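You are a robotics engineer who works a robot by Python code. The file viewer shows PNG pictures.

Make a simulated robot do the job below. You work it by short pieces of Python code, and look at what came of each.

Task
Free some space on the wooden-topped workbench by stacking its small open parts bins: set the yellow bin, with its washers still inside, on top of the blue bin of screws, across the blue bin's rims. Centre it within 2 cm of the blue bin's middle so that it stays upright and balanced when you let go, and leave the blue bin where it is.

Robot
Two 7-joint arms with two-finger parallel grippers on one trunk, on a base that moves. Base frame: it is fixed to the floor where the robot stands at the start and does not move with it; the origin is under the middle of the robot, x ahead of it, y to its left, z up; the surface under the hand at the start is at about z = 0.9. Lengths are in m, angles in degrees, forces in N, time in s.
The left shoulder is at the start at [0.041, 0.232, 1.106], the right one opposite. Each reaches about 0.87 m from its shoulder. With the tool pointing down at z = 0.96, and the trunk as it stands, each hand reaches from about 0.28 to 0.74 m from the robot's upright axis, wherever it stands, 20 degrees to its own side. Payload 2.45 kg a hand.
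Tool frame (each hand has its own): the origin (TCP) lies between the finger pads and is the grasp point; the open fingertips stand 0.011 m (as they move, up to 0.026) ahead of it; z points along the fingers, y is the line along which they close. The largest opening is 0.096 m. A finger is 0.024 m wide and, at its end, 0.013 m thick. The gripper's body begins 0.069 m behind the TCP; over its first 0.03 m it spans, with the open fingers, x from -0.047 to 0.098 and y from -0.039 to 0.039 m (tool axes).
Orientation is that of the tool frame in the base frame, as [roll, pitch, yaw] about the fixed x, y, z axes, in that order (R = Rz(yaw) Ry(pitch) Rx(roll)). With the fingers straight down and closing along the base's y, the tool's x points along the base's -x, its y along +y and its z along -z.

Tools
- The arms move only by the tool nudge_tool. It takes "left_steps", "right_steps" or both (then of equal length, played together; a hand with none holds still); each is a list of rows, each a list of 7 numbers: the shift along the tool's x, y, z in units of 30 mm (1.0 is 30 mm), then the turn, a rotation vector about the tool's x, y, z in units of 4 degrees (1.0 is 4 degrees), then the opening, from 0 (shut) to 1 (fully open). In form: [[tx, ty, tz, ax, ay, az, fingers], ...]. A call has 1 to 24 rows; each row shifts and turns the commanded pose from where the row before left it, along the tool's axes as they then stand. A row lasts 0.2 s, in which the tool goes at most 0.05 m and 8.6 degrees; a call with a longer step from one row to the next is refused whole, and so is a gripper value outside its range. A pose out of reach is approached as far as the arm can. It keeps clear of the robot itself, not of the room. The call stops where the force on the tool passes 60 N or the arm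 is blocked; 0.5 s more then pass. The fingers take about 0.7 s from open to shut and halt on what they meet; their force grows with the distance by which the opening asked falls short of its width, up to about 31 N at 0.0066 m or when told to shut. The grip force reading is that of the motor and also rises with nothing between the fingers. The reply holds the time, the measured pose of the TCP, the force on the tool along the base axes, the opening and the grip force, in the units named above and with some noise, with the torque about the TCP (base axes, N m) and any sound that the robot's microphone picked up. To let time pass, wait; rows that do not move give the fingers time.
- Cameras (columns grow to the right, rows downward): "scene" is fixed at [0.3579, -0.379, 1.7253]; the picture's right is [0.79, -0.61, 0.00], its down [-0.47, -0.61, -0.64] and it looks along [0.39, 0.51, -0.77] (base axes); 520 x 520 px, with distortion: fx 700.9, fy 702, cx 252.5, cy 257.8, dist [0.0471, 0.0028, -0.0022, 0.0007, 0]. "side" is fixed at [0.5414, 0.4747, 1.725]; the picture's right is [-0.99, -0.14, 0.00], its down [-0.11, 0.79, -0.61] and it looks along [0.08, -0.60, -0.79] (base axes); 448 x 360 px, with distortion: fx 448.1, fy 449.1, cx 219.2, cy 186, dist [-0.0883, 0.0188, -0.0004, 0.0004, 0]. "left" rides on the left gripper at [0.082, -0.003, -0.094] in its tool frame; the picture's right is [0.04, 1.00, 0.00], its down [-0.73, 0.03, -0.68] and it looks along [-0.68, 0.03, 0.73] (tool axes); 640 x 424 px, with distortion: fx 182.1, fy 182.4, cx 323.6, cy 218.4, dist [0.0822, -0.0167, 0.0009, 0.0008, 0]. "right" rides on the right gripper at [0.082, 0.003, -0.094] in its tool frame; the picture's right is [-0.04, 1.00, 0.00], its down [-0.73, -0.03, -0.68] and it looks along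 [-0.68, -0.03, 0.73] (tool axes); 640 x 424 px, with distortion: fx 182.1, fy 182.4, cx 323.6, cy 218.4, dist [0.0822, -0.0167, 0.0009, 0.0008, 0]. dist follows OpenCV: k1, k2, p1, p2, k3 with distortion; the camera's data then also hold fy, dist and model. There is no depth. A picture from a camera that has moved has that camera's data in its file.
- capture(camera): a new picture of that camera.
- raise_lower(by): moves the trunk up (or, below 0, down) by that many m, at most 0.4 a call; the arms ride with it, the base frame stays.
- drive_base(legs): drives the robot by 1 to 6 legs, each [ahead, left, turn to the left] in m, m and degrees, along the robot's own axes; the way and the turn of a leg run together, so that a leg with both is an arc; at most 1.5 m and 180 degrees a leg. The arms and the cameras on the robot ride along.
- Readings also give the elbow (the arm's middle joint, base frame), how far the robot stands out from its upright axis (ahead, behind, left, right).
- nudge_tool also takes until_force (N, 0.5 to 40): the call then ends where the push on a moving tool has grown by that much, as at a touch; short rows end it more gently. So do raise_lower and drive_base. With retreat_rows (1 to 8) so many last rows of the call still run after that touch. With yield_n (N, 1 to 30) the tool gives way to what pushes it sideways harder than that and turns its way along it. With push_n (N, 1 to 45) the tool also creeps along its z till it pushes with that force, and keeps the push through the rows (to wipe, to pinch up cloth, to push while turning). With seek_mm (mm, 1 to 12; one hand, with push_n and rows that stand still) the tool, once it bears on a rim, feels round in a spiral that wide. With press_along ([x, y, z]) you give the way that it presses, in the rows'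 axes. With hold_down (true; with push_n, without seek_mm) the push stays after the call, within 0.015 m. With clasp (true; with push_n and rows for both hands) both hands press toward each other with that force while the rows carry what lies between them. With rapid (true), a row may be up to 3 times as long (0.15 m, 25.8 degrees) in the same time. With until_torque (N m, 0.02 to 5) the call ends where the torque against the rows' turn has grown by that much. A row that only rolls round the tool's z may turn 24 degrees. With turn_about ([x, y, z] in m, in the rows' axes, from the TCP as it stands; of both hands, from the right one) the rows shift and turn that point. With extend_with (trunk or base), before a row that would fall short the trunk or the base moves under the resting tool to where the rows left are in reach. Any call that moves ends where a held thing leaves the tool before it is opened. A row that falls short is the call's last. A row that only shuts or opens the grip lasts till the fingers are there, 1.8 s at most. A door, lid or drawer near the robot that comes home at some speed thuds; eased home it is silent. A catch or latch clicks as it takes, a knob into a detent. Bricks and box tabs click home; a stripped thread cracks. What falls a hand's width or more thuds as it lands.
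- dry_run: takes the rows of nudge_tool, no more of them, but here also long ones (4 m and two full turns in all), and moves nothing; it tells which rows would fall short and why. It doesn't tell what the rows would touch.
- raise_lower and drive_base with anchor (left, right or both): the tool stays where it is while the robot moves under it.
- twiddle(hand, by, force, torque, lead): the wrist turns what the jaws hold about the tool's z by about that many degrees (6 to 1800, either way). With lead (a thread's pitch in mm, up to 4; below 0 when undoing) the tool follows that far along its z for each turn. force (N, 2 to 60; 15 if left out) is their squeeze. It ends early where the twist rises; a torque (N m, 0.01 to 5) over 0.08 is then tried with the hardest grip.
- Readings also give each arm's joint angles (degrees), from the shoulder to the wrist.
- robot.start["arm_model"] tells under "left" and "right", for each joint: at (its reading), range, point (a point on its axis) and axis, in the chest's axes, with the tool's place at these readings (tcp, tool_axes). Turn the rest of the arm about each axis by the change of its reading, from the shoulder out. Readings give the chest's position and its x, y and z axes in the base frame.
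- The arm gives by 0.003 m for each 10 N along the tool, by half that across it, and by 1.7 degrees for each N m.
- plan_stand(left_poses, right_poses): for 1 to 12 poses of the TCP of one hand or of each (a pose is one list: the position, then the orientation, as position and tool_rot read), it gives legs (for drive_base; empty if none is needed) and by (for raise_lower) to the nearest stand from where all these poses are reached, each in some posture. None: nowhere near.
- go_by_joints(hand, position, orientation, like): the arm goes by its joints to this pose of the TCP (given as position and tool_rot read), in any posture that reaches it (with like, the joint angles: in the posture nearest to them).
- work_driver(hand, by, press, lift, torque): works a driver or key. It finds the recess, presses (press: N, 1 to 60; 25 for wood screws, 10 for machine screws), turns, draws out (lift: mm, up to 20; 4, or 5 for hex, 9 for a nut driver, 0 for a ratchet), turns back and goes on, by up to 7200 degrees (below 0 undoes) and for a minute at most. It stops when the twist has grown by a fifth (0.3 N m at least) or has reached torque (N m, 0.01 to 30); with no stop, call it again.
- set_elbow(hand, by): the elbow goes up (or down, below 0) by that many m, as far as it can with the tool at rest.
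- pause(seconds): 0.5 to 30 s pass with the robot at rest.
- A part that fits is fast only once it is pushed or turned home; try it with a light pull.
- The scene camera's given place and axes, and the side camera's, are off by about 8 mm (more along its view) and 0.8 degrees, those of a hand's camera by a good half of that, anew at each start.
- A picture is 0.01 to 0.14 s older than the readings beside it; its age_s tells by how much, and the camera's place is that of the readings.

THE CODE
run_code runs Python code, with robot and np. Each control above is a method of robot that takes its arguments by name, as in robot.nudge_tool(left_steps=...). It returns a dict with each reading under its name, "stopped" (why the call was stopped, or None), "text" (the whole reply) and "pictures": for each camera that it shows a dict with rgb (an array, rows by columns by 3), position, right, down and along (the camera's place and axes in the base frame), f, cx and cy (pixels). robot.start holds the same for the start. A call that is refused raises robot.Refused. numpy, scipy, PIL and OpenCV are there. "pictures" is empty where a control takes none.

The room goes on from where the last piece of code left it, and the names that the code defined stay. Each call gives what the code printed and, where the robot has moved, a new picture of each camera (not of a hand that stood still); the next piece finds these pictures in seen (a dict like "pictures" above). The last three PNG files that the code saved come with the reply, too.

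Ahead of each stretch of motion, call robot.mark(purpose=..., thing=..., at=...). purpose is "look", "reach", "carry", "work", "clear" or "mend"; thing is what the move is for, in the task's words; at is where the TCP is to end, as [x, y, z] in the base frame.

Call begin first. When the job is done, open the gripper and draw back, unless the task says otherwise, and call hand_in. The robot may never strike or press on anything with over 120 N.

Request:
begin()

```text
The code runs in /workdir/runs/start0.
clock: 0.0
left_position: [0.5509, 0.2539, 1.2301]
left_tool_rot: [-180.0, -0.2, -180.0]
left_ft_force: [0.7, 0.2, 0.3]
left_ft_torque: [0.02, 0.02, -0.01]
left_finger_gap: 0.0959
left_finger_force: 0.1
left_joint angles: [133.5, 29.5, -99.1, 58.2, -66.4, 115.2, -148.5]
left_elbow: [0.291, 0.3743, 1.2946]
right_position: [0.3485, -0.1584, 1.2133]
right_tool_rot: [179.8, 0.1, 180.0]
right_ft_force: [-0.2, -0.3, -0.2]
right_ft_torque: [-0.01, 0.01, -0.05]
right_finger_gap: 0.096
right_finger_force: 0.3
right_joint angles: [129.5, 39.7, -73.9, 106.6, -50.9, 115.1, -100.1]
right_elbow: [0.2712, -0.4296, 1.2714]
trunk travel left (down, up): [-0.275, 0.292]
robot x, y, heading: [0.0013, -0.0023, -0.1]
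stands out: [0.604, 0.276, 0.447, 0.502]
chest position: [0.0259, 0.0001, 1.106]
chest axes: [[0.9947, 0.0, -0.1029], [0.0, 1.0, -0.0001], [0.1029, 0.0001, 0.9947]]
at 0 s; pictures: scene, right, left, side
```

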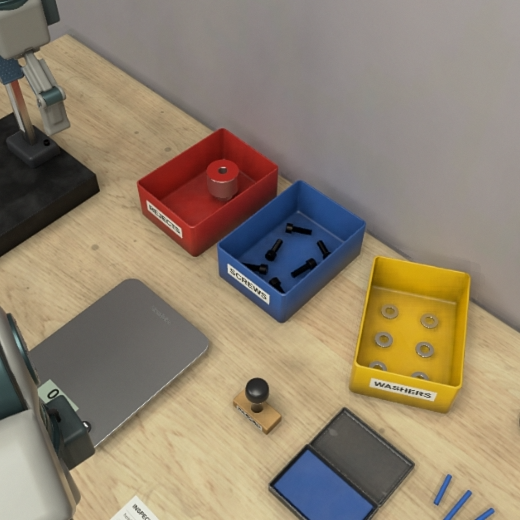

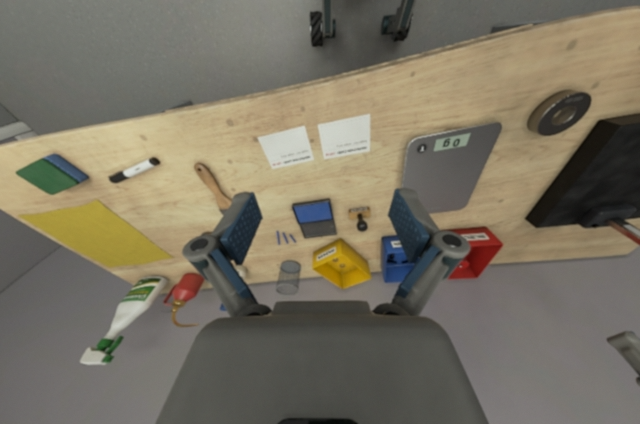

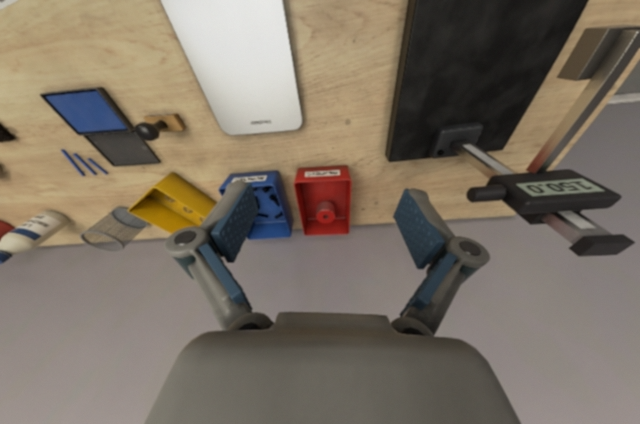

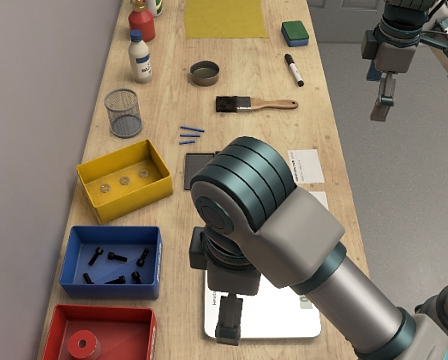

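```python
import cv2, numpy as np
from PIL import Image
print(robot.start.keys())
P=robot.start['pictures']
for k,v in P.items():
    print(k,{a:(b if a!='rgb' else b.shape) for a,b in v.items()})
def crop(pic,x0,y0,x1,y1,s,name):
    im=Image.fromarray(pic['rgb'][y0:y1,x0:x1]).resize(((x1-x0)*s,(y1-y0)*s),Image.BICUBIC); im.save(name)
crop(P['scene'],200,160,500,430,4,'a.png')
crop(P['side'],40,120,200,320,6,'b.png')
print(robot.start['arm_model'])
```

```text
dict_keys(['stopped', 'text', 'clock', 'left_position', 'left_tool_rot', 'left_ft_force', 'left_ft_torque', 'left_finger_gap', 'left_finger_force', 'left_joint angles', 'left_elbow', 'right_position', 'right_tool_rot', 'right_ft_force', 'right_ft_torque', 'right_finger_gap', 'right_finger_force', 'right_joint angles', 'right_elbow', 'trunk travel left (down, up)', 'robot x, y, heading', 'stands out', 'chest position', 'chest axes', 'pictures', 'arm_model'])
scene {'position': array([ 0.3579, -0.379 ,  1.7253]), 'right': array([ 0.793 , -0.6093,  0.    ]), 'down': array([-0.4686, -0.6098, -0.6392]), 'along': array([ 0.3894,  0.5068, -0.7691]), 'f': 700.9, 'cx': 252.5, 'cy': 257.8, 'fy': 702.0, 'dist': array([ 0.0471,  0.0028, -0.0022,  0.0007,  0.    ]), 'model': 'radial', 'age_s': 0.116, 'rgb': (520, 520, 3)}
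right {'position': array([ 0.2668, -0.155 ,  1.3072]), 'right': array([0.0416, 0.9992, 0.0023]), 'down': array([ 0.7334, -0.0321,  0.6791]), 'along': array([ 0.6785, -0.0266, -0.7341]), 'f': 182.1, 'cx': 323.6, 'cy': 218.4, 'fy': 182.4, 'dist': array([ 0.0822, -0.0167,  0.0009,  0.0008,  0.    ]), 'model': 'radial', 'age_s': 0.121, 'rgb': (424, 640, 3)}
left {'position': array([0.4683, 0.2493, 1.3246]), 'right': array([-0.0401,  0.9992, -0.0013]), 'down': array([0.7349, 0.0303, 0.6775]), 'along': array([ 0.677 ,  0.0262, -0.7355]), 'f': 182.1, 'cx': 323.6, 'cy': 218.4, 'fy': 182.4, 'dist': array([ 0.0822, -0.0167,  0.0009,  0.0008,  0.    ]), 'model': 'radial', 'age_s': 0.11, 'rgb': (424, 640, 3)}
side {'position': array([0.5414, 0.4747, 1.725 ]), 'right': array([-0.9902, -0.1394,  0.    ]), 'down': array([-0.1108,  0.787 , -0.6069]), 'along': array([ 0.0846, -0.601 , -0.7948]), 'f': 448.1, 'cx': 219.2, 'cy': 186.0, 'fy': 449.1, 'dist': array([-0.0883,  0.0188, -0.0004,  0.0004,  0.    ]), 'model': 'radial', 'age_s': 0.11, 'rgb': (360, 448, 3)}
{'left': {'at': [133.51, 29.51, -99.14, 58.24, -66.39, 115.21, -148.54], 'range': [[-66.0, 170.0], [-23.0, 147.0], [-147.0, 147.0], [2.0, 144.0], [-164.0, 164.0], [-115.0, 115.0], [-172.0, 172.0]], 'point': [[0.0151, 0.1613, 0.0009], [0.0151, 0.2323, 0.0009], [0.0798, 0.283, 0.0629], [0.2448, 0.3752, 0.2142], [0.327, 0.3539, 0.2775], [0.4827, 0.2524, 0.3863], [0.4885, 0.2524, 0.3316]], 'axis': [[0.0, -1.0, -0.0001], [-0.6916, -0.0001, 0.7222], [-0.6285, -0.4926, -0.6019], [0.6264, 0.1383, -0.7672], [-0.7229, 0.4713, -0.5053], [0.5182, 0.8535, 0.0548], [-0.1057, 0.0003, 0.9944]], 'slides': [False, False, False, False, False, False, False], 'tcp': [0.5045, 0.2523, 0.1809], 'tool_axes': [[-0.9944, -0.0009, -0.1057], [-0.0009, 1.0, -0.0004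], [0.1057, -0.0003, -0.9944]]}, 'right': {'at': [129.46, 39.72, -73.86, 106.57, -50.87, 115.11, -100.14], 'range': [[-66.0, 170.0], [-23.0, 147.0], [-147.0, 147.0], [2.0, 144.0], [-164.0, 164.0], [-115.0, 115.0], [-172.0, 172.0]], 'point': [[0.0151, -0.1615, 0.0009], [0.0151, -0.2325, 0.0009], [0.076, -0.2983, 0.0515], [0.2271, -0.4294, 0.1879], [0.2584, -0.3514, 0.2522], [0.2829, -0.1595, 0.3472], [0.2888, -0.1594, 0.2925]], 'axis': [[0.0, -1.0, -0.0001], [0.6389, 0.0001, -0.7693], [0.5917, -0.6391, 0.4913], [-0.7504, -0.2139, 0.6254], [0.1136, 0.8904, 0.4409], [-0.9787, 0.1768, -0.1048], [0.1069, 0.002, -0.9943]], 'slides': [False, False, False, False, False, False, False], 'tcp': [0.305, -0.1591, 0.1418], 'tool_axes': [[-0.9943, 0.0007, -0.1069], [0.0005, 1.0, 0.0021], [0.1069, 0.002, -0.9943]]}}
at 0 s; pictures: a.png, b.png
```

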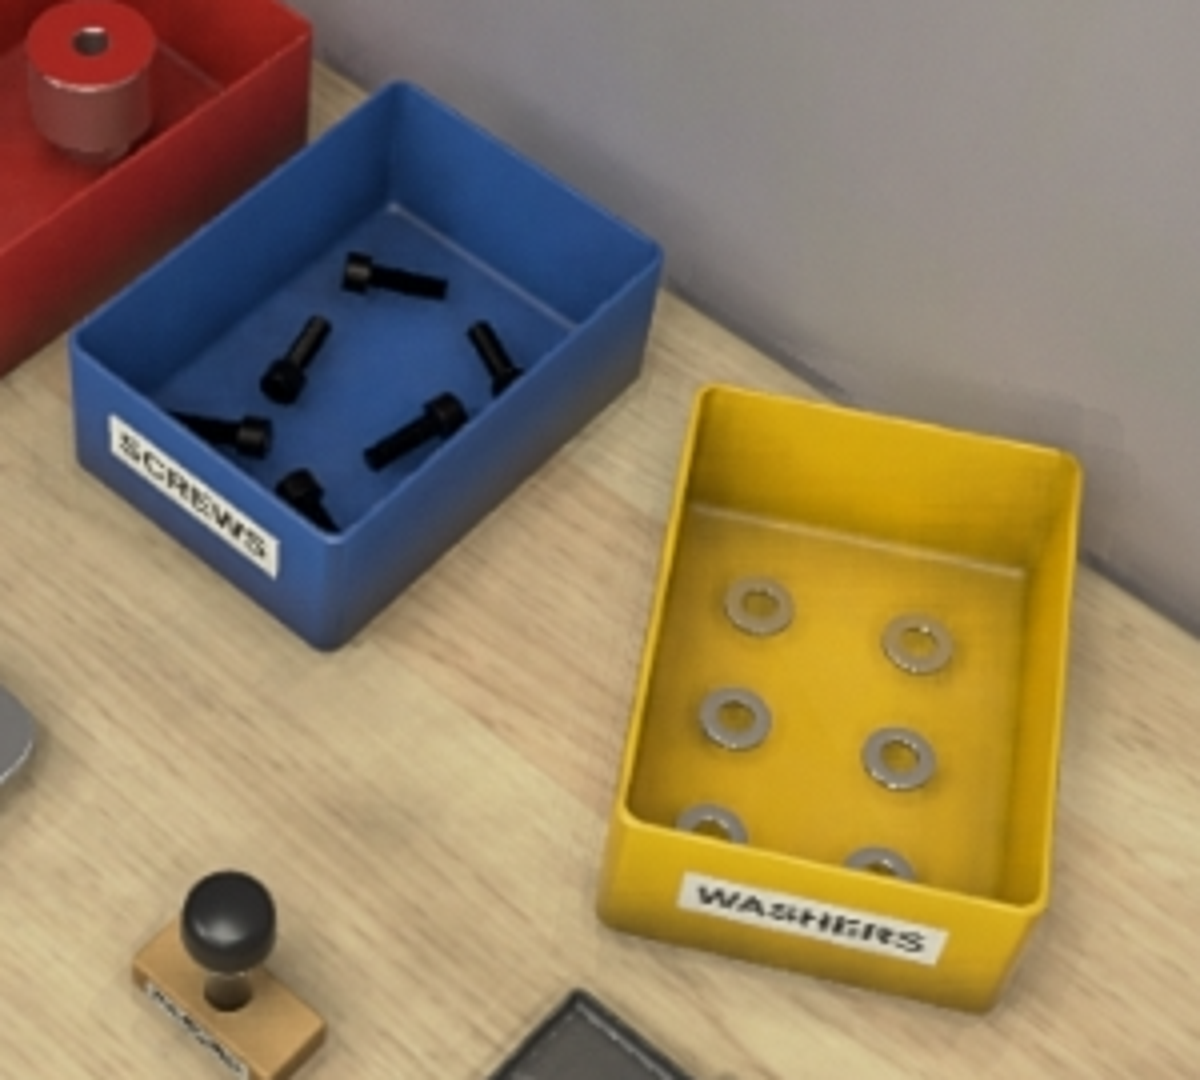

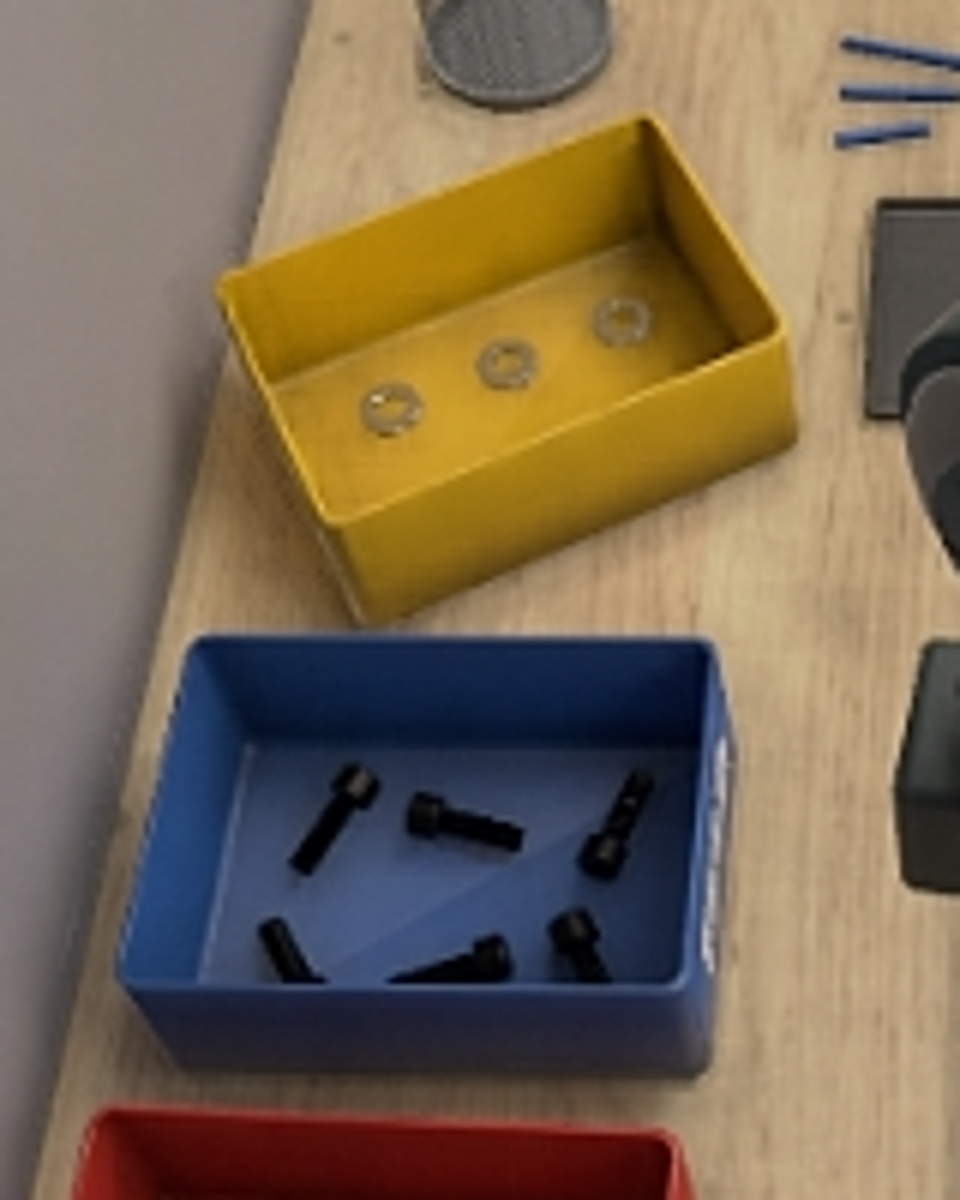

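```python
def K(p): return np.array([[p['f'],0,p['cx']],[0,p.get('fy',p['f']),p['cy']],[0,0,1.]])
def Rc(p): return np.array([p['right'],p['down'],p['along']])
def ray(p,uv):
    n=cv2.undistortPoints(np.array([[uv]],float),K(p),np.array(p['dist']))[0,0]
    d=Rc(p).T@np.array([n[0],n[1],1]); return np.array(p['position']),d/np.linalg.norm(d)
def proj(p,X):
    X=np.atleast_2d(X).astype(float); c=(X-p['position'])@Rc(p).T
    return cv2.projectPoints(c,np.zeros(3),np.zeros(3),K(p),np.array(p['dist']))[0][:,0]
def tri(obs):
    A=np.zeros((3,3));b=np.zeros(3);rs=[]
    for p,uv in obs:
        o,d=ray(p,uv);M=np.eye(3)-np.outer(d,d);A+=M;b+=M@o;rs.append((o,M))
    X=np.linalg.solve(A,b);return X,[np.linalg.norm(M@(X-o)) for o,M in rs]
def onz(p,uv,z):
    o,d=ray(p,uv);return o+d*(z-o[2])/d[2]
def un(uv,x0,y0,s): return (x0+(uv[0]+.5)/s-.5,y0+(uv[1]+.5)/s-.5)
sc={'B':[(398,76),(668,252),(333,547),(68,338)],'Y':[(703,382),(1085,455),(1043,915),(618,818)]}
sd={'B':[(115,986),(196,636),(715,638),(692,990)],'Y':[(332,528),(214,281),(649,112),(789,332)]}
C={}
for k in 'BY':
    C[k]=[]
    for a,b in zip(sc[k],sd[k]):
        X,e=tri([(P['scene'],un(a,200,160,4)),(P['side'],un(b,40,120,6))]);C[k].append(X);print(k,X.round(4),np.round(e,4))
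    c=np.array(C[k]);print('mid',c.mean(0),[np.linalg.norm(c[i]-c[(i+1)%4]).round(4) for i in range(4)], np.degrees(np.arctan2(*(c[0]+c[1]-c[2]-c[3])[[1,0]])))
print(tri([(P['scene'],un((326,653),200,160,4)),(P['side'],un((735,745),40,120,6))]))
print(tri([(P['scene'],un((598,917),200,160,4)),(P['side'],un((800,443),40,120,6))]))
print(tri([(P['scene'],un((76,466),200,160,4)),(P['side'],un((708,1078),40,120,6))]))
for a,b in [((918,646),(391,408)),((899,759),(506,363))]:
    print(tri([(P['scene'],un(a,200,160,4)),(P['side'],un(b,40,120,6))]))
crop(P['left'],110,150,370,260,5,'a.png')
crop(P['right'],260,200,520,310,5,'b.png')
```

```text
B [0.8727 0.1796 0.997 ] [0.0018 0.0018]
B [0.8919 0.0557 0.9936] [0.003 0.003]
B [0.7225 0.0304 0.9885] [0.0001 0.0001]
B [0.7029 0.1534 0.9927] [0.0014 0.0014]
mid [0.79749433 0.10476084 0.99294148] [np.float64(0.1255), np.float64(0.1713), np.float64(0.1246), np.float64(0.1718)] 8.625177130911378
Y [0.8618 0.0064 0.9907] [0.0032 0.0032]
Y [ 0.9394 -0.0933  0.9895] [0.0043 0.0043]
Y [ 0.803  -0.1999  0.9837] [0.0028 0.0028]
Y [ 0.7266 -0.1001  0.9856] [0.0014 0.0014]
mid [ 0.83268556 -0.09672331  0.98736792] [np.float64(0.1263), np.float64(0.1732), np.float64(0.1257), np.float64(0.1722)] 38.10509483337371
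(array([0.72292767, 0.03250978, 0.92402982]), [np.float64(0.0008697600099534282), np.float64(0.0008697600099537199)])
(array([ 0.72809017, -0.09891677,  0.92123555]), [np.float64(0.0017889161022468744), np.float64(0.001788916102246892)])
(array([0.70450517, 0.15230175, 0.92291849]), [np.float64(0.0005824705356066877), np.float64(0.0005824705356064885)])
(array([ 0.88322434, -0.09011197,  0.92631568]), [np.float64(0.0023044047130590466), np.float64(0.0023044047130593446)])
(array([ 0.84578944, -0.1174871 ,  0.92532583]), [np.float64(0.0019203094355529178), np.float64(0.0019203094355531153)])
at 0 s; pictures: a.png, b.png
```

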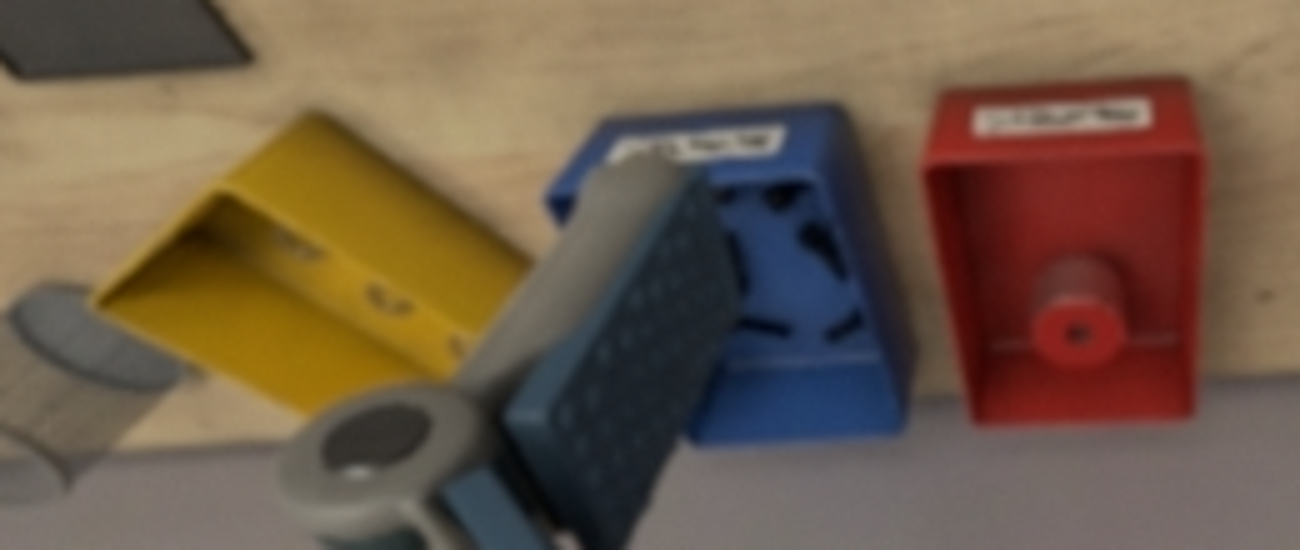

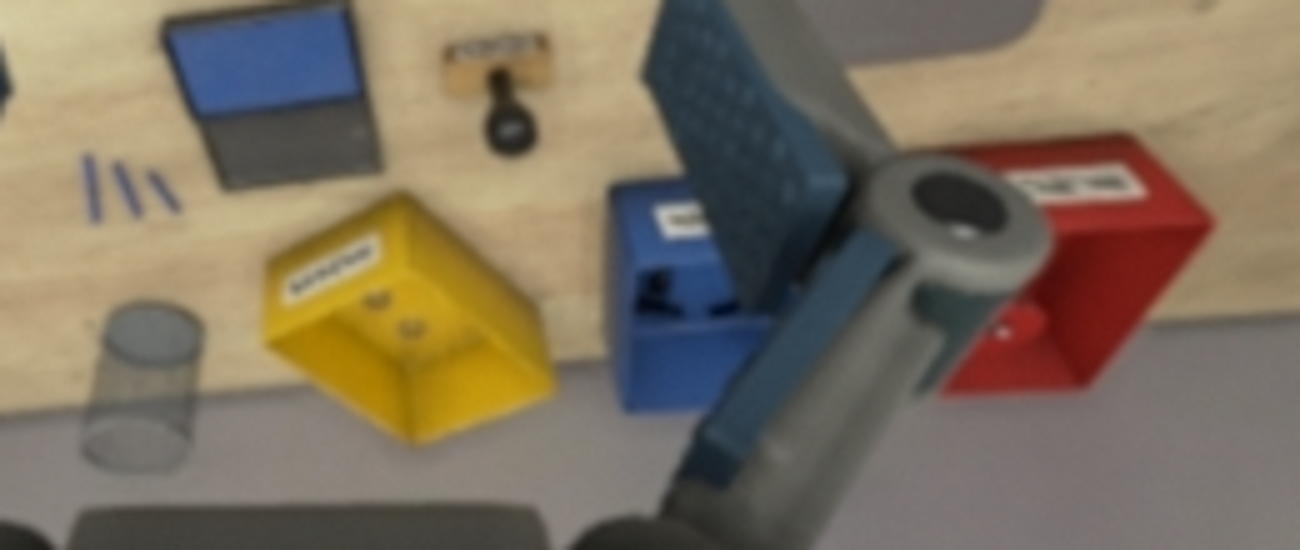

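```python
from scipy.spatial.transform import Rotation as Rot
from scipy.optimize import least_squares
def Rdown(h): # tool down, turned by h deg from default
    return Rot.from_euler('z',h,degrees=True).as_matrix()@np.diag([-1.,1,-1])
def eul(R): return Rot.from_matrix(R).as_euler('xyz',degrees=True)
for nm,uv in [('right',(0,145)),('right',(320,80)),('right',(630,8)),('right',(250,283)),('right',(560,260))]:
    print(nm,uv,onz(P[nm],uv,0.915).round(3))
for uv in [(310,20),(372,300),(120,10),(45,320)]:
    print('side',uv,onz(P['side'],uv,0.915).round(3))
for uv in [(68,35),(367,232),(519,333)]:
    print('scene',uv,onz(P['scene'],uv,0.915).round(3))
print('gauge base',onz(P['left'],(458,147),0.96),onz(P['scene'],(30,138),0.96))
print('red',[onz(P['scene'],uv,0.99).round(3) for uv in [(222,127),(279,168),(192,228),(136,182)]])
g=[0.794,-0.047,0.965,*eul(Rdown(38))]
g1=[0.794,-0.047,1.07,*eul(Rdown(38))]
p=[0.735,0.0955,1.03,*eul(Rdown(98.6))]
p1=[0.735,0.0955,1.12,*eul(Rdown(98.6))]
for kw in [dict(right_poses=[g,g1,p,p1]),dict(left_poses=[g,g1,p,p1])]:
    r=robot.plan_stand(**kw); print(r)
```

```text
right (0, 145) [ 0.402 -0.804  0.915]
right (320, 80) [ 0.312 -0.162  0.915]
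right (630, 8) [0.256 0.265 0.915]
right (250, 283) [ 0.986 -0.495  0.915]
right (560, 260) [0.853 0.616 0.915]
side (310, 20) [ 0.431 -0.846  0.915]
side (372, 300) [0.297 0.095 0.915]
side (120, 10) [ 1.057 -0.82   0.915]
side (45, 320) [0.909 0.222 0.915]
scene (68, 35) [0.828 0.844 0.915]
scene (367, 232) [0.94  0.088 0.915]
scene (519, 333) [ 0.976 -0.174  0.915]
gauge base [0.60574362 0.51413783 0.96      ] [0.61094343 0.5500319  0.96      ]
red [array([0.858, 0.352, 0.99 ]), array([0.87 , 0.222, 0.99 ]), array([0.696, 0.201, 0.99 ]), array([0.682, 0.328, 0.99 ])]
{'stopped': None, 'text': 'legs: [[0.075, 0.0, 0.0], [0.0, 0.0, 90.0]]\nby: 0.0', 'legs': [[0.075, 0.0, 0.0], [0.0, 0.0, 90.0]], 'by': 0.0, 'pictures': {}}
{'stopped': None, 'text': 'legs: [[0.075, 0.0, 0.0], [0.0, 0.0, -90.0]]\nby: 0.0', 'legs': [[0.075, 0.0, 0.0], [0.0, 0.0, -90.0]], 'by': 0.0, 'pictures': {}}
at 0 s; pictures: scene, side
```

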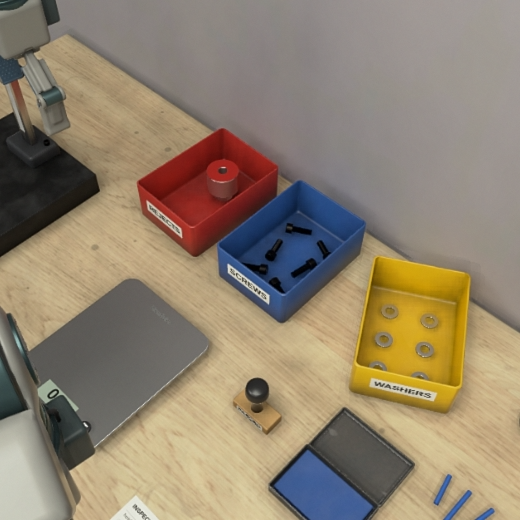

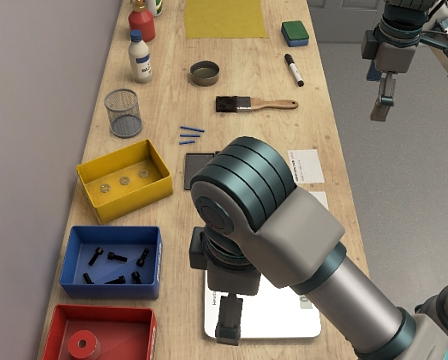

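```python
for uv in [(320,45),(398,40),(320,10),(180,104),(515,27)]:
    print(uv,onz(P['right'],uv,0.03).round(3))
def Rt(h,t): # heading h, fingers leaned forward (along heading) by t
    return Rot.from_euler('z',h,degrees=True).as_matrix()@Rot.from_euler('y',-t,degrees=True).as_matrix()@np.diag([-1.,1,-1])
print(Rt(0,20)[:,2])
for t in [10,15,20,25,30,40]:
    g=[0.794,-0.047,0.965,*eul(Rt(38,t))]
    g1=[0.794,-0.047,1.07,*eul(Rt(38,t))]
    p=[0.735,0.0955,1.03,*eul(Rt(98.6,t))]
    p1=[0.735,0.0955,1.10,*eul(Rt(98.6,t))]
    r=robot.plan_stand(right_poses=[g,g1,p,p1]); print(t,r['text'])
crop(P['right'],150,0,560,130,3,'a.png')
```

```text
(320, 45) [ 0.282 -0.171  0.03 ]
(398, 40) [0.285 0.208 0.03 ]
(320, 10) [ 0.174 -0.165  0.03 ]
(180, 104) [ 0.505 -0.999  0.03 ]
(515, 27) [0.28  0.733 0.03 ]
[ 0.34202014  0.         -0.93969262]
10 legs: [[0.075, 0.0, 0.0], [0.0, 0.0, 90.0]]
by: 0.0
15 legs: [[0.0, 0.0, 90.0]]
by: 0.1
20 legs: [[0.0, 0.075, 0.0], [0.0, 0.0, 60.0]]
by: 0.1
25 legs: [[0.0, 0.075, 0.0], [0.0, 0.0, 60.0]]
by: 0.1
30 legs: [[0.0, 0.0, 60.0]]
by: 0.1
40 legs: [[0.0, 0.0, 60.0]]
by: 0.0
at 0 s; pictures: scene, side, a.png
```

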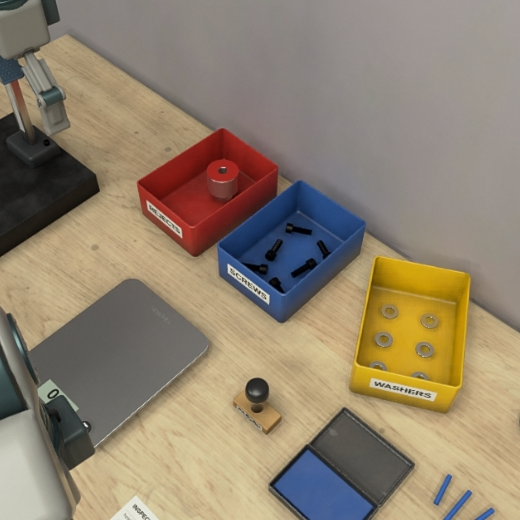

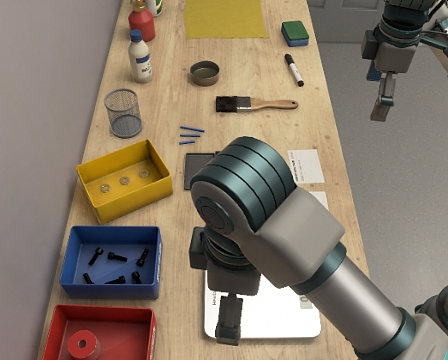

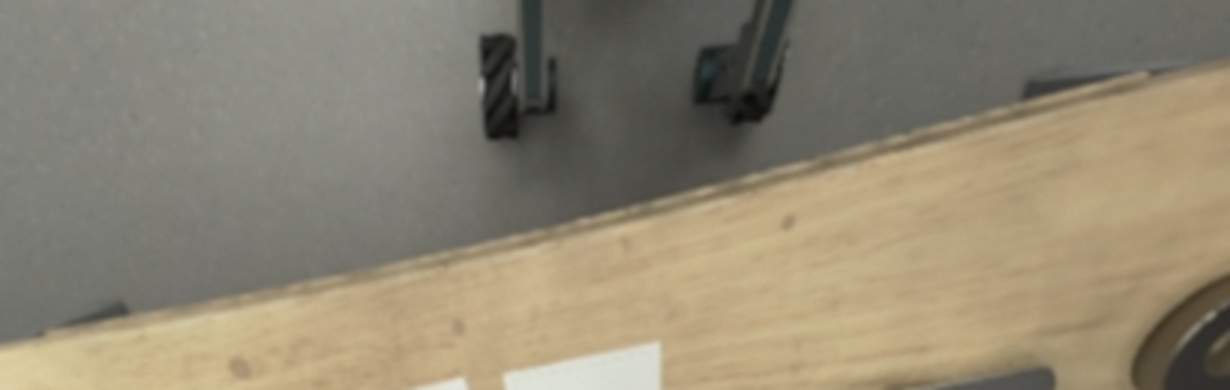

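```python
for x in [0.66,0.70,0.74,0.78,0.82,0.86,0.9]:
    r=robot.plan_stand(right_poses=[[x,-0.25,1.0,*eul(Rt(8,0))]],left_poses=[[x-0.04,0.22,1.0,*eul(Rt(8,0))]]); print(x,r['text'].replace('\n',' '))
AM=robot.start['arm_model']['right']
pts=np.array(AM['point']);axs=np.array(AM['axis']);axs/=np.linalg.norm(axs,axis=1)[:,None];q0=np.array(AM['at']);rng=np.array(AM['range'])
print(np.linalg.norm(pts[3]-pts[1]),np.linalg.norm(pts[5]-pts[3]),np.linalg.norm(np.array(AM['tcp'])-pts[5]))
```

```text
0.66 legs: [[0.075, -0.15, 0.0]] by: 0.0
0.7 legs: [[0.075, -0.075, 0.0], [0.0, 0.0, 15.0]] by: 0.0
0.74 legs: None by: None
0.78 legs: None by: None
0.82 legs: None by: None
0.86 legs: None by: None
0.9 legs: None by: None
0.34450342523696337 0.3183333787085483 0.20658589012805303
at 0 s; pictures: scene, side
```

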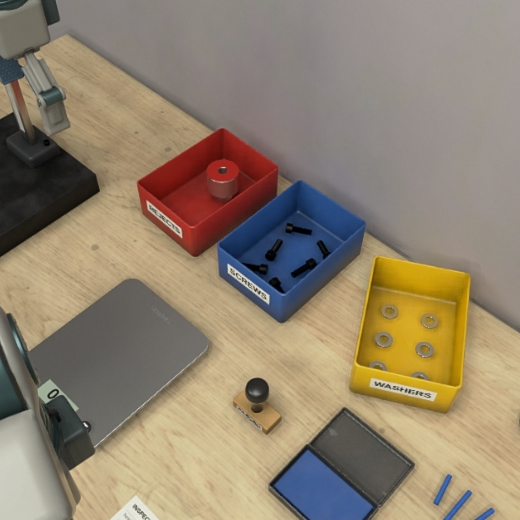

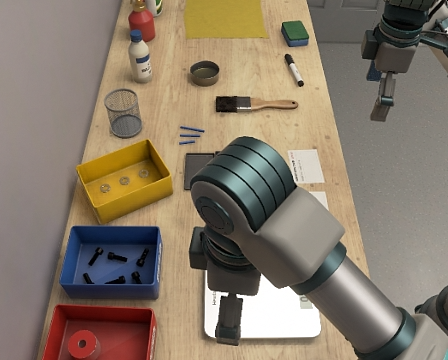

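```python
T0=np.array(AM['tool_axes']).T; print(T0)
chest_p=np.array(robot.start['chest position']);chest_R=np.array(robot.start['chest axes']).T
def fk(q):
    R=np.eye(3);t=np.zeros(3);J=[]
    for i in range(7):
        J.append((R@pts[i]+t,R@axs[i]))
        Ri=Rot.from_rotvec(axs[i]*np.radians(q[i]-q0[i])).as_matrix()
        t=t+R@(pts[i]-Ri@pts[i]);R=R@Ri
    return R@np.array(AM['tcp'])+t,R@T0,J
p_,R_,J=fk(q0);print(chest_R@p_+chest_p,eul(chest_R@R_))
def ik(p,R,qi,base=(0,0,0),cp=None,cR=None,it=60):
    Rb=Rot.from_euler('z',base[2],degrees=True).as_matrix()
    cp=Rb@chest_p+[base[0],base[1],0] if cp is None else cp;cR=Rb@chest_R if cR is None else cR
    pl=cR.T@(np.array(p)-cp);Rl=cR.T@R;q=np.array(qi,float)
    for k in range(it):
        a,B,J=fk(q);e=np.r_[pl-a,0.25*Rot.from_matrix(Rl@B.T).as_rotvec()]
        Jm=np.array([np.r_[np.cross(ax,a-o),0.25*ax] for o,ax in J]).T
        mid=rng.mean(1);half=(rng[:,1]-rng[:,0])/2;u=(q-mid)/half
        W=np.diag(1/(1+20*u**8))
        Jp=W@Jm.T@np.linalg.inv(Jm@W@Jm.T+1e-4*np.eye(6))
        dq=Jp@e+(np.eye(7)-Jp@Jm)@(-0.1*u**5)*(k<it-10)
        dq=np.degrees(dq);dq*=min(1,10/np.abs(dq).max());q=np.clip(q+dq,rng[:,0],rng[:,1])
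    a,B,J=fk(q);return q,np.linalg.norm(pl-a),np.degrees(Rot.from_matrix(Rl@B.T).magnitude()),cR@J[3][0]+cp
np.set_printoptions(suppress=True,linewidth=160,precision=4)
for base in [(0.075,0,15),(0.075,0,30),(0.075,0,45),(0.06,0.05,40),(0.075,0,60)]:
  for t in [0,15]:
    q=q0;print(base,t)
    for p,h in [([0.794,-0.047,1.07],38),([0.794,-0.047,0.965],38),([0.76,0.03,1.07],70),([0.735,0.0955,1.07],98.6),([0.735,0.0955,1.03],98.6),([0.735,0.0955,1.12],98.6)]:
        q,e,er,el=ik(p,Rt(h,t),q,base);print('   ',q.round(0),round(e,4),round(er,1),el.round(2))
```

```text
[[-9.943e-01  5.000e-04  1.069e-01]
 [ 7.000e-04  1.000e+00  2.000e-03]
 [-1.069e-01  2.100e-03 -9.943e-01]]
[ 0.34387472 -0.15898582  1.21567987] [179.88997215   0.23028119 179.95959176]
(0.075, 0, 15) 0
    [ 110.   14.  -86.   29.  -90.  104. -172.] 0.0057 15.5 [ 0.51 -0.18  1.19]
    [ 101.   19.  -88.   40.  -90.   96. -172.] 0.0023 9.9 [ 0.52 -0.21  1.14]
    [ 109.   11.  -82.   38.  -90.  105. -172.] 0.0086 34.7 [ 0.51 -0.16  1.19]
    [ 108.    5.  -81.   39.  -90.  104. -172.] 0.0136 56.5 [ 0.5  -0.13  1.18]
    [ 105.    7.  -82.   43.  -90.  101. -172.] 0.0115 54.6 [ 0.51 -0.14  1.16]
    [ 112.    3.  -79.   33.  -90.  108. -172.] 0.0183 59.6 [ 0.49 -0.11  1.21]
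(0.075, 0, 15) 15
    [ 108.   28.  -83.   55.  -90.   92. -172.] 0.0005 3.4 [ 0.51 -0.26  1.18]
    [ 101.   32.  -90.   63.  -89.   80. -172.] 0.0 0.0 [ 0.51 -0.29  1.14]
    [ 104.   21.  -74.   55.  -90.   96. -172.] 0.0045 28.2 [ 0.51 -0.22  1.16]
    [ 102.   12.  -68.   47.  -90.  100. -172.] 0.0103 54.0 [ 0.51 -0.17  1.16]
    [  99.   14.  -70.   51.  -90.   96. -172.] 0.0092 53.0 [ 0.52 -0.18  1.14]
    [ 107.    9.  -66.   41.  -90.  104. -172.] 0.0129 56.1 [ 0.5  -0.15  1.19]
(0.075, 0, 30) 0
    [ 115.   44.  -94.   58.  -83.  105. -172.] 0.0002 1.4 [ 0.55 -0.24  1.19]
    [ 105.   48.  -95.   66.  -85.   95. -170.] 0.0 0.0 [ 0.56 -0.26  1.14]
    [ 107.   38.  -80.   63.  -90.  109. -172.] 0.0032 21.8 [ 0.56 -0.2   1.17]
    [ 106.   31.  -78.   63.  -90.  109. -172.] 0.0065 43.5 [ 0.56 -0.16  1.17]
    [ 103.   33.  -80.   67.  -90.  105. -172.] 0.0059 42.2 [ 0.57 -0.17  1.15]
    [ 111.   28.  -77.   57.  -90.  113. -172.] 0.0077 46.0 [ 0.56 -0.15  1.19]
(0.075, 0, 30) 15
    [ 115.   54.  -92.   75.  -86.   91. -167.] 0.0 0.0 [ 0.54 -0.3   1.18]
    [ 105.   58.  -93.   82.  -90.   80. -164.] 0.0 0.0 [ 0.54 -0.32  1.14]
    [ 101.   46.  -70.   75.  -90.   99. -172.] 0.0023 18.4 [ 0.56 -0.25  1.14]
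    [  98.   36.  -63.   69.  -90.  104. -172.] 0.0057 42.4 [ 0.57 -0.19  1.13]
    [  95.   39.  -65.   72.  -90.  100. -172.] 0.0054 42.1 [ 0.57 -0.2   1.11]
    [ 103.   34.  -62.   64.  -90.  109. -172.] 0.0065 43.5 [ 0.57 -0.18  1.16]
(0.075, 0, 45) 0
    [ 133.   68. -113.   75.  -80.  105. -167.] 0.0 0.0 [ 0.58 -0.26  1.19]
    [ 113.   74. -101.   82.  -86.   96. -165.] 0.0 0.0 [ 0.58 -0.28  1.14]
    [ 108.   63.  -78.   80.  -88.  113. -172.] 0.0019 14.6 [ 0.6  -0.22  1.15]
    [ 104.   55.  -73.   81.  -89.  114. -172.] 0.0045 35.2 [ 0.61 -0.17  1.15]
    [ 101.   57.  -75.   84.  -89.  109. -172.] 0.0042 34.5 [ 0.61 -0.18  1.13]
    [ 112.   52.  -77.   75.  -86.  115. -172.] 0.0085 37.0 [ 0.6  -0.16  1.18]
(0.075, 0, 45) 15
    [ 127.   78. -100.   89.  -89.   97. -163.] 0.0 0.0 [ 0.56 -0.31  1.15]
    [ 106.   83.  -91.   95.  -93.   84. -161.] 0.0 0.0 [ 0.56 -0.33  1.12]
    [  95.   70.  -61.   89.  -89.  103. -172.] 0.0016 13.4 [ 0.59 -0.26  1.12]
    [  89.   59.  -51.   85.  -90.  109. -172.] 0.0043 35.3 [ 0.61 -0.19  1.1 ]
    [  84.   61.  -52.   88.  -90.  104. -172.] 0.0042 35.6 [ 0.6  -0.21  1.09]
    [  96.   56.  -52.   80.  -89.  115. -172.] 0.0046 35.5 [ 0.61 -0.18  1.13]
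(0.06, 0.05, 40) 0
    [ 124.   65. -102.   68.  -84.  107. -172.] 0.0004 3.1 [ 0.55 -0.23  1.18]
    [ 109.   70.  -98.   75.  -87.   96. -172.] 0.0001 0.7 [ 0.55 -0.25  1.14]
    [ 109.   60.  -80.   76.  -89.  112. -172.] 0.0029 21.8 [ 0.57 -0.2   1.16]
    [ 105.   53.  -75.   78.  -89.  113. -172.] 0.0055 41.6 [ 0.58 -0.16  1.15]
    [ 102.   56.  -77.   81.  -90.  108. -172.] 0.0051 40.8 [ 0.58 -0.17  1.14]
    [ 112.   51.  -77.   72.  -87.  115. -172.] 0.0074 43.4 [ 0.57 -0.14  1.18]
(0.06, 0.05, 40) 15
    [ 124.   75.  -98.   82.  -88.   95. -171.] 0.0 0.0 [ 0.53 -0.28  1.16]
    [ 106.   80.  -92.   89.  -91.   83. -169.] 0.0 0.0 [ 0.52 -0.3   1.12]
    [  96.   67.  -62.   84.  -89.  103. -172.] 0.0024 20.4 [ 0.56 -0.24  1.12]
    [  91.   57.  -53.   81.  -90.  109. -172.] 0.0053 41.9 [ 0.58 -0.18  1.11]
    [  86.   59.  -54.   84.  -90.  104. -172.] 0.0051 42.1 [ 0.57 -0.19  1.09]
    [  98.   54.  -53.   76.  -89.  115. -172.] 0.0057 42.1 [ 0.58 -0.16  1.13]
(0.075, 0, 60) 0
    [  34.  108.  -19.   85.  -75.  102. -168.] 0.0 0.0 [ 0.57 -0.26  1.2 ]
    [  61.  103.  -52.   92.  -83.   93. -166.] 0.0 0.0 [ 0.58 -0.28  1.15]
    [ 142.   86. -110.   91.  -86.  115. -172.] 0.0047 12.7 [ 0.61 -0.21  1.13]
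    [ 112.   79.  -80.   93.  -85.  115. -172.] 0.0044 31.6 [ 0.63 -0.17  1.14]
    [ 103.   82.  -77.   96.  -87.  111. -172.] 0.0037 31.4 [ 0.63 -0.18  1.12]
    [ 130.   76.  -94.   87.  -81.  115. -172.] 0.0153 33.1 [ 0.63 -0.16  1.17]
(0.075, 0, 60) 15
    [  67.  108.  -43.   97.  -82.   93. -165.] 0.0 0.0 [ 0.55 -0.3   1.17]
    [  80.  110.  -70.  103.  -88.   80. -163.] 0.0 0.0 [ 0.54 -0.32  1.14]
    [ 112.   95.  -76.   99.  -85.  105. -172.] 0.0015 13.0 [ 0.59 -0.25  1.11]
    [  53.   78.  -10.   96.  -88.  115. -172.] 0.0039 32.4 [ 0.62 -0.18  1.08]
    [  35.   78.    3.   99.  -90.  110. -172.] 0.004 33.4 [ 0.62 -0.2   1.06]
    [  83.   79.  -36.   91.  -84.  115. -172.] 0.0111 32.1 [ 0.63 -0.17  1.11]
at 0 s; pictures: none, as the robot has not moved
```

```python
def Rf(h,t): return Rt(h,t)@np.diag([-1.,-1,1])
for base in [(0.07,0.012,20),(0.068,0.015,25),(0.067,0.018,30)]:
  for t in [0,10,15]:
    q=q0.copy();q[6]=10;print(base,t)
    for p,h in [([0.794,-0.047,1.07],38),([0.794,-0.047,0.965],38),([0.735,0.0955,1.07],98.6),([0.735,0.0955,1.03],98.6),([0.735,0.0955,1.12],98.6)]:
        q,e,er,el=ik(p,Rf(h,t),q,base);print('   ',q.round(0),round(e,4),round(er,1),el.round(2))
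for z in [1.1,1.15,1.2,1.25]:
    print(z,onz(P['left'],(603,243),z).round(3),onz(P['left'],(470,194),z).round(3))
for t in [0,10,15]:
    g=[0.794,-0.047,0.965,*eul(Rf(38,t))]
    g1=[0.794,-0.047,1.07,*eul(Rf(38,t))]
    p=[0.735,0.0955,1.03,*eul(Rf(98.6,t))]
    p1=[0.735,0.0955,1.10,*eul(Rf(98.6,t))]
    r=robot.plan_stand(right_poses=[g,g1,p,p1]); print(t,r['text'])
crop(P['left'],380,0,640,280,4,'a.png')
```

```text
(0.07, 0.012, 20) 0
    [ 118.   22. -112.   36.  -67.   99.   -7.] 0.0 0.0 [ 0.51 -0.19  1.22]
    [ 108.   29. -105.   49.  -76.   90.    0.] 0.0 0.0 [ 0.53 -0.22  1.16]
    [ 118.   10. -111.   40.  -63.   97.  -52.] 0.0 0.0 [ 0.5  -0.11  1.23]
    [ 115.   13. -108.   46.  -67.   93.  -48.] 0.0 0.0 [ 0.51 -0.13  1.21]
    [ 121.    4. -115.   26.  -59.  103.  -58.] 0.0 0.0 [ 0.49 -0.08  1.24]
(0.07, 0.012, 20) 10
    [ 118.   33. -104.   55.  -75.   90.    3.] 0.0 0.0 [ 0.51 -0.25  1.21]
    [106.  38. -97.  63. -84.  83.   7.] 0.0 0.0 [ 0.52 -0.27  1.15]
    [ 117.   17. -105.   47.  -62.   91.  -50.] 0.0 0.0 [ 0.51 -0.15  1.22]
    [ 113.   20. -102.   52.  -66.   88.  -48.] 0.0 0.0 [ 0.52 -0.17  1.2 ]
    [ 121.   13. -109.   37.  -56.   96.  -54.] 0.0 0.0 [ 0.5  -0.13  1.24]
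(0.07, 0.012, 20) 15
    [116.  38. -99.  62. -79.  86.   6.] 0.0 0.0 [ 0.51 -0.27  1.2 ]
    [104.  42. -94.  69. -87.  79.  10.] 0.0 0.0 [ 0.52 -0.29  1.14]
    [ 116.   21. -102.   50.  -61.   89.  -49.] 0.0 0.0 [ 0.51 -0.17  1.21]
    [111.  23. -99.  54. -65.  86. -47.] 0.0 0.0 [ 0.52 -0.18  1.19]
    [ 121.   16. -106.   41.  -56.   94.  -53.] 0.0 0.0 [ 0.5  -0.15  1.24]
(0.068, 0.015, 25) 0
    [ 121.   33. -113.   47.  -69.   98.   -2.] 0.0 0.0 [ 0.53 -0.21  1.22]
    [ 109.   39. -105.   57.  -78.   90.    4.] 0.0 0.0 [ 0.54 -0.24  1.16]
    [ 120.   21. -111.   51.  -65.   95.  -46.] 0.0 0.0 [ 0.52 -0.14  1.23]
    [ 116.   23. -109.   56.  -69.   93.  -44.] 0.0 0.0 [ 0.53 -0.15  1.21]
    [ 124.   16. -115.   42.  -60.  100.  -51.] 0.0 0.0 [ 0.51 -0.11  1.26]
(0.068, 0.015, 25) 10
    [ 120.   42. -104.   62.  -76.   90.    6.] 0.0 0.0 [ 0.52 -0.26  1.21]
    [106.  47. -97.  70. -85.  83.   9.] 0.0 0.0 [ 0.53 -0.28  1.15]
    [ 118.   27. -105.   56.  -64.   91.  -45.] 0.0 0.0 [ 0.53 -0.17  1.22]
    [ 114.   29. -103.   60.  -68.   88.  -44.] 0.0 0.0 [ 0.54 -0.18  1.2 ]
    [ 123.   23. -109.   49.  -58.   95.  -49.] 0.0 0.0 [ 0.52 -0.15  1.25]
(0.068, 0.015, 25) 15
    [ 118.   47. -100.   68.  -80.   87.    8.] 0.0 0.0 [ 0.52 -0.28  1.2 ]
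    [104.  51. -94.  75. -89.  80.  12.] 0.0 0.0 [ 0.52 -0.3   1.14]
    [ 117.   30. -102.   58.  -63.   88.  -45.] 0.0 0.0 [ 0.53 -0.19  1.21]
    [112.  32. -99.  62. -67.  85. -44.] 0.0 0.0 [ 0.54 -0.2   1.19]
    [ 122.   26. -106.   51.  -58.   92.  -48.] 0.0 0.0 [ 0.52 -0.17  1.24]
(0.067, 0.018, 30) 0
    [ 124.   43. -114.   56.  -71.   98.    2.] 0.0 0.0 [ 0.54 -0.23  1.22]
    [ 111.   49. -106.   65.  -79.   91.    7.] 0.0 0.0 [ 0.55 -0.25  1.16]
    [ 123.   30. -112.   60.  -66.   95.  -42.] 0.0 0.0 [ 0.54 -0.15  1.24]
    [ 118.   33. -109.   64.  -70.   92.  -40.] 0.0 0.0 [ 0.55 -0.16  1.21]
    [ 127.   26. -116.   53.  -62.   99.  -46.] 0.0 0.0 [ 0.52 -0.13  1.26]
(0.067, 0.018, 30) 10
    [ 122.   51. -105.   69.  -78.   91.    8.] 0.0 0.0 [ 0.53 -0.27  1.2 ]
    [107.  56. -97.  76. -86.  84.  11.] 0.0 0.0 [ 0.54 -0.29  1.14]
    [ 120.   36. -105.   64.  -65.   91.  -42.] 0.0 0.0 [ 0.54 -0.18  1.22]
    [ 115.   39. -103.   68.  -69.   88.  -40.] 0.0 0.0 [ 0.55 -0.19  1.2 ]
    [ 126.   33. -109.   58.  -60.   94.  -45.] 0.0 0.0 [ 0.53 -0.17  1.25]
(0.067, 0.018, 30) 15
    [ 120.   55. -101.   74.  -82.   88.   10.] 0.0 0.0 [ 0.53 -0.29  1.19]
    [105.  60. -93.  81. -90.  80.  13.] 0.0 0.0 [ 0.53 -0.31  1.13]
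    [ 118.   39. -102.   66.  -65.   88.  -42.] 0.0 0.0 [ 0.55 -0.2   1.21]
    [113.  41. -99.  70. -69.  86. -40.] 0.0 0.0 [ 0.55 -0.21  1.19]
    [ 124.   36. -106.   60.  -60.   92.  -44.] 0.0 0.0 [ 0.54 -0.18  1.24]
1.1 [0.712 0.737 1.1  ] [0.619 0.465 1.1  ]
1.15 [0.657 0.628 1.15 ] [0.585 0.417 1.15 ]
1.2 [0.603 0.52  1.2  ] [0.552 0.369 1.2  ]
1.25 [0.549 0.411 1.25 ] [0.518 0.321 1.25 ]
0 legs: [[0.075, 0.0, 0.0], [0.0, 0.0, 90.0]]
by: 0.0
10 legs: [[0.075, 0.0, 0.0], [0.0, 0.0, 90.0]]
by: 0.0
15 legs: [[0.0, 0.0, 90.0]]
by: 0.1
at 0 s; pictures: scene, side, a.png
```

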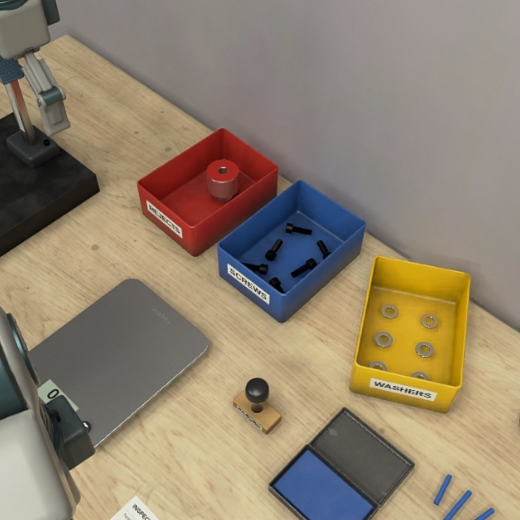

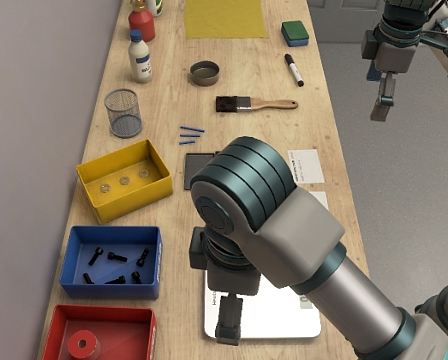

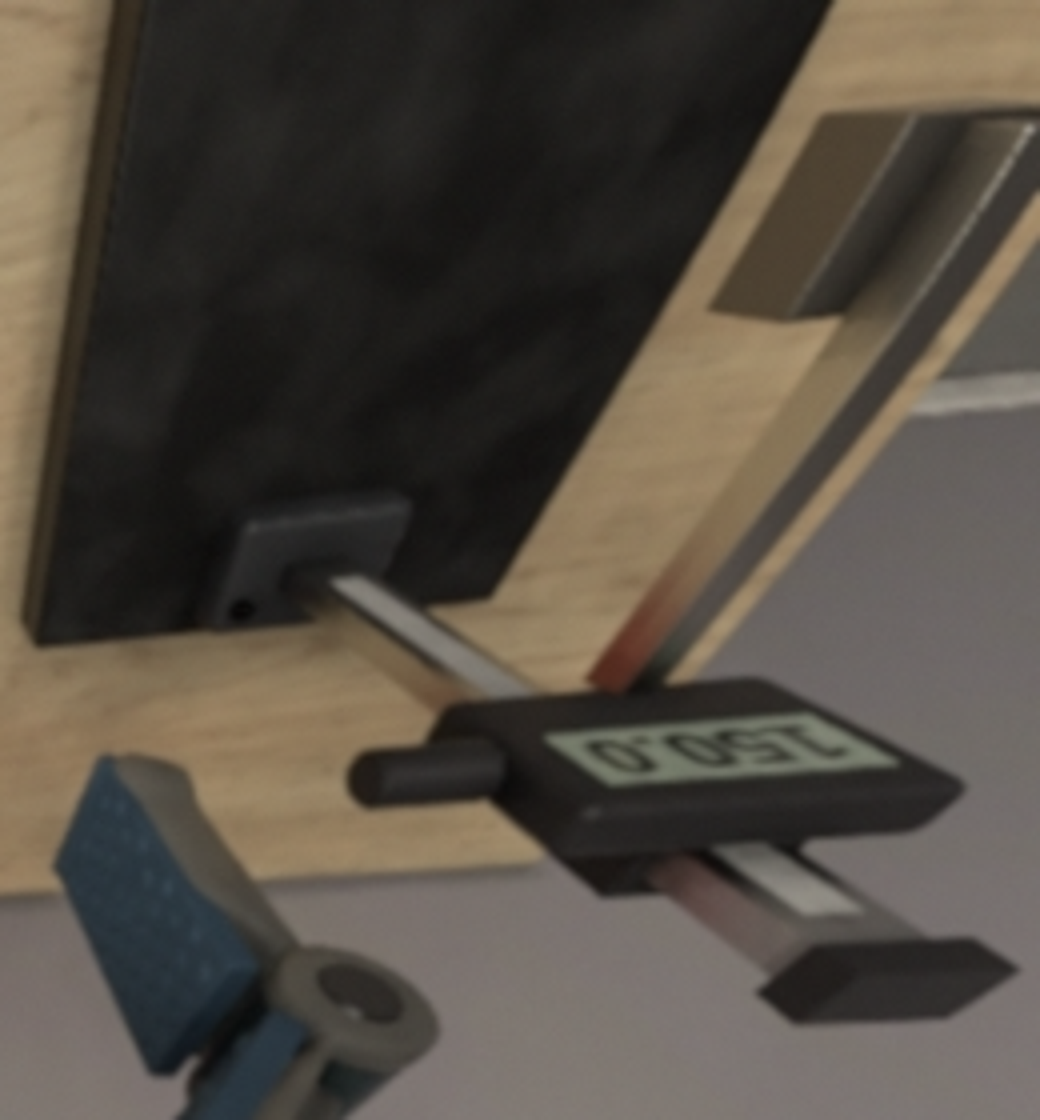

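```python
for t in [0,15]:
  for nm,pp in dict(g=[0.794,-0.047,0.965,*eul(Rf(38,t))],g1=[0.794,-0.047,1.07,*eul(Rf(38,t))],p=[0.735,0.0955,1.03,*eul(Rf(98.6,t))],p1=[0.735,0.0955,1.10,*eul(Rf(98.6,t))]).items():
    r=robot.plan_stand(right_poses=[pp]); print(t,nm,r['text'].replace('\n',' '))
for hd in [15,30,45]:
  for reach in [0.58,0.62,0.65]:
    Rb=Rot.from_euler('z',hd,degrees=True).as_matrix()
    a=Rb@[reach,-0.232,1.05]+[0.075,0,0];b=Rb@[reach,0.232,1.05]+[0.075,0,0]
    r=robot.plan_stand(right_poses=[[*a,*eul(Rt(hd,0))]],left_poses=[[*b,*eul(Rt(hd,0))]]); print(hd,reach,r['text'].replace('\n',' '))
```

```text
0 g legs: [[0.075, 0.0, 0.0], [0.0, 0.0, 90.0]] by: 0.0
0 g1 legs: [[0.075, 0.0, 0.0], [0.0, 0.0, 90.0]] by: 0.0
0 p legs: [[0.0, 0.075, 0.0], [0.0, 0.0, 60.0]] by: 0.0
0 p1 legs: [[0.0, 0.075, 0.0], [0.0, 0.0, 60.0]] by: 0.2
15 g legs: [[0.0, 0.0, 60.0]] by: 0.0
15 g1 legs: [[0.0, 0.0, 60.0]] by: 0.1
15 p legs: [[0.0, 0.075, 0.0], [0.0, 0.0, 60.0]] by: 0.0
15 p1 legs: [[0.0, 0.075, 0.0], [0.0, 0.0, 60.0]] by: 0.1
15 0.58 legs: [[0.075, -0.075, 0.0], [0.0, 0.0, 15.0]] by: 0.1
15 0.62 legs: [[0.075, -0.075, 0.0], [0.0, 0.0, 15.0]] by: 0.0
15 0.65 legs: None by: None
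30 0.58 legs: [[0.0, 0.225, 0.0], [0.0, 0.0, 15.0]] by: 0.0
30 0.62 legs: [[0.0, 0.15, 0.0], [0.0, 0.0, 30.0]] by: 0.0
30 0.65 legs: None by: None
45 0.58 legs: [[0.0, 0.15, 0.0], [0.0, 0.0, 30.0]] by: 0.0
45 0.62 legs: [[0.0, 0.375, 0.0], [0.0, 0.0, 15.0]] by: 0.0
45 0.65 legs: None by: None
at 0 s; pictures: scene, side
```

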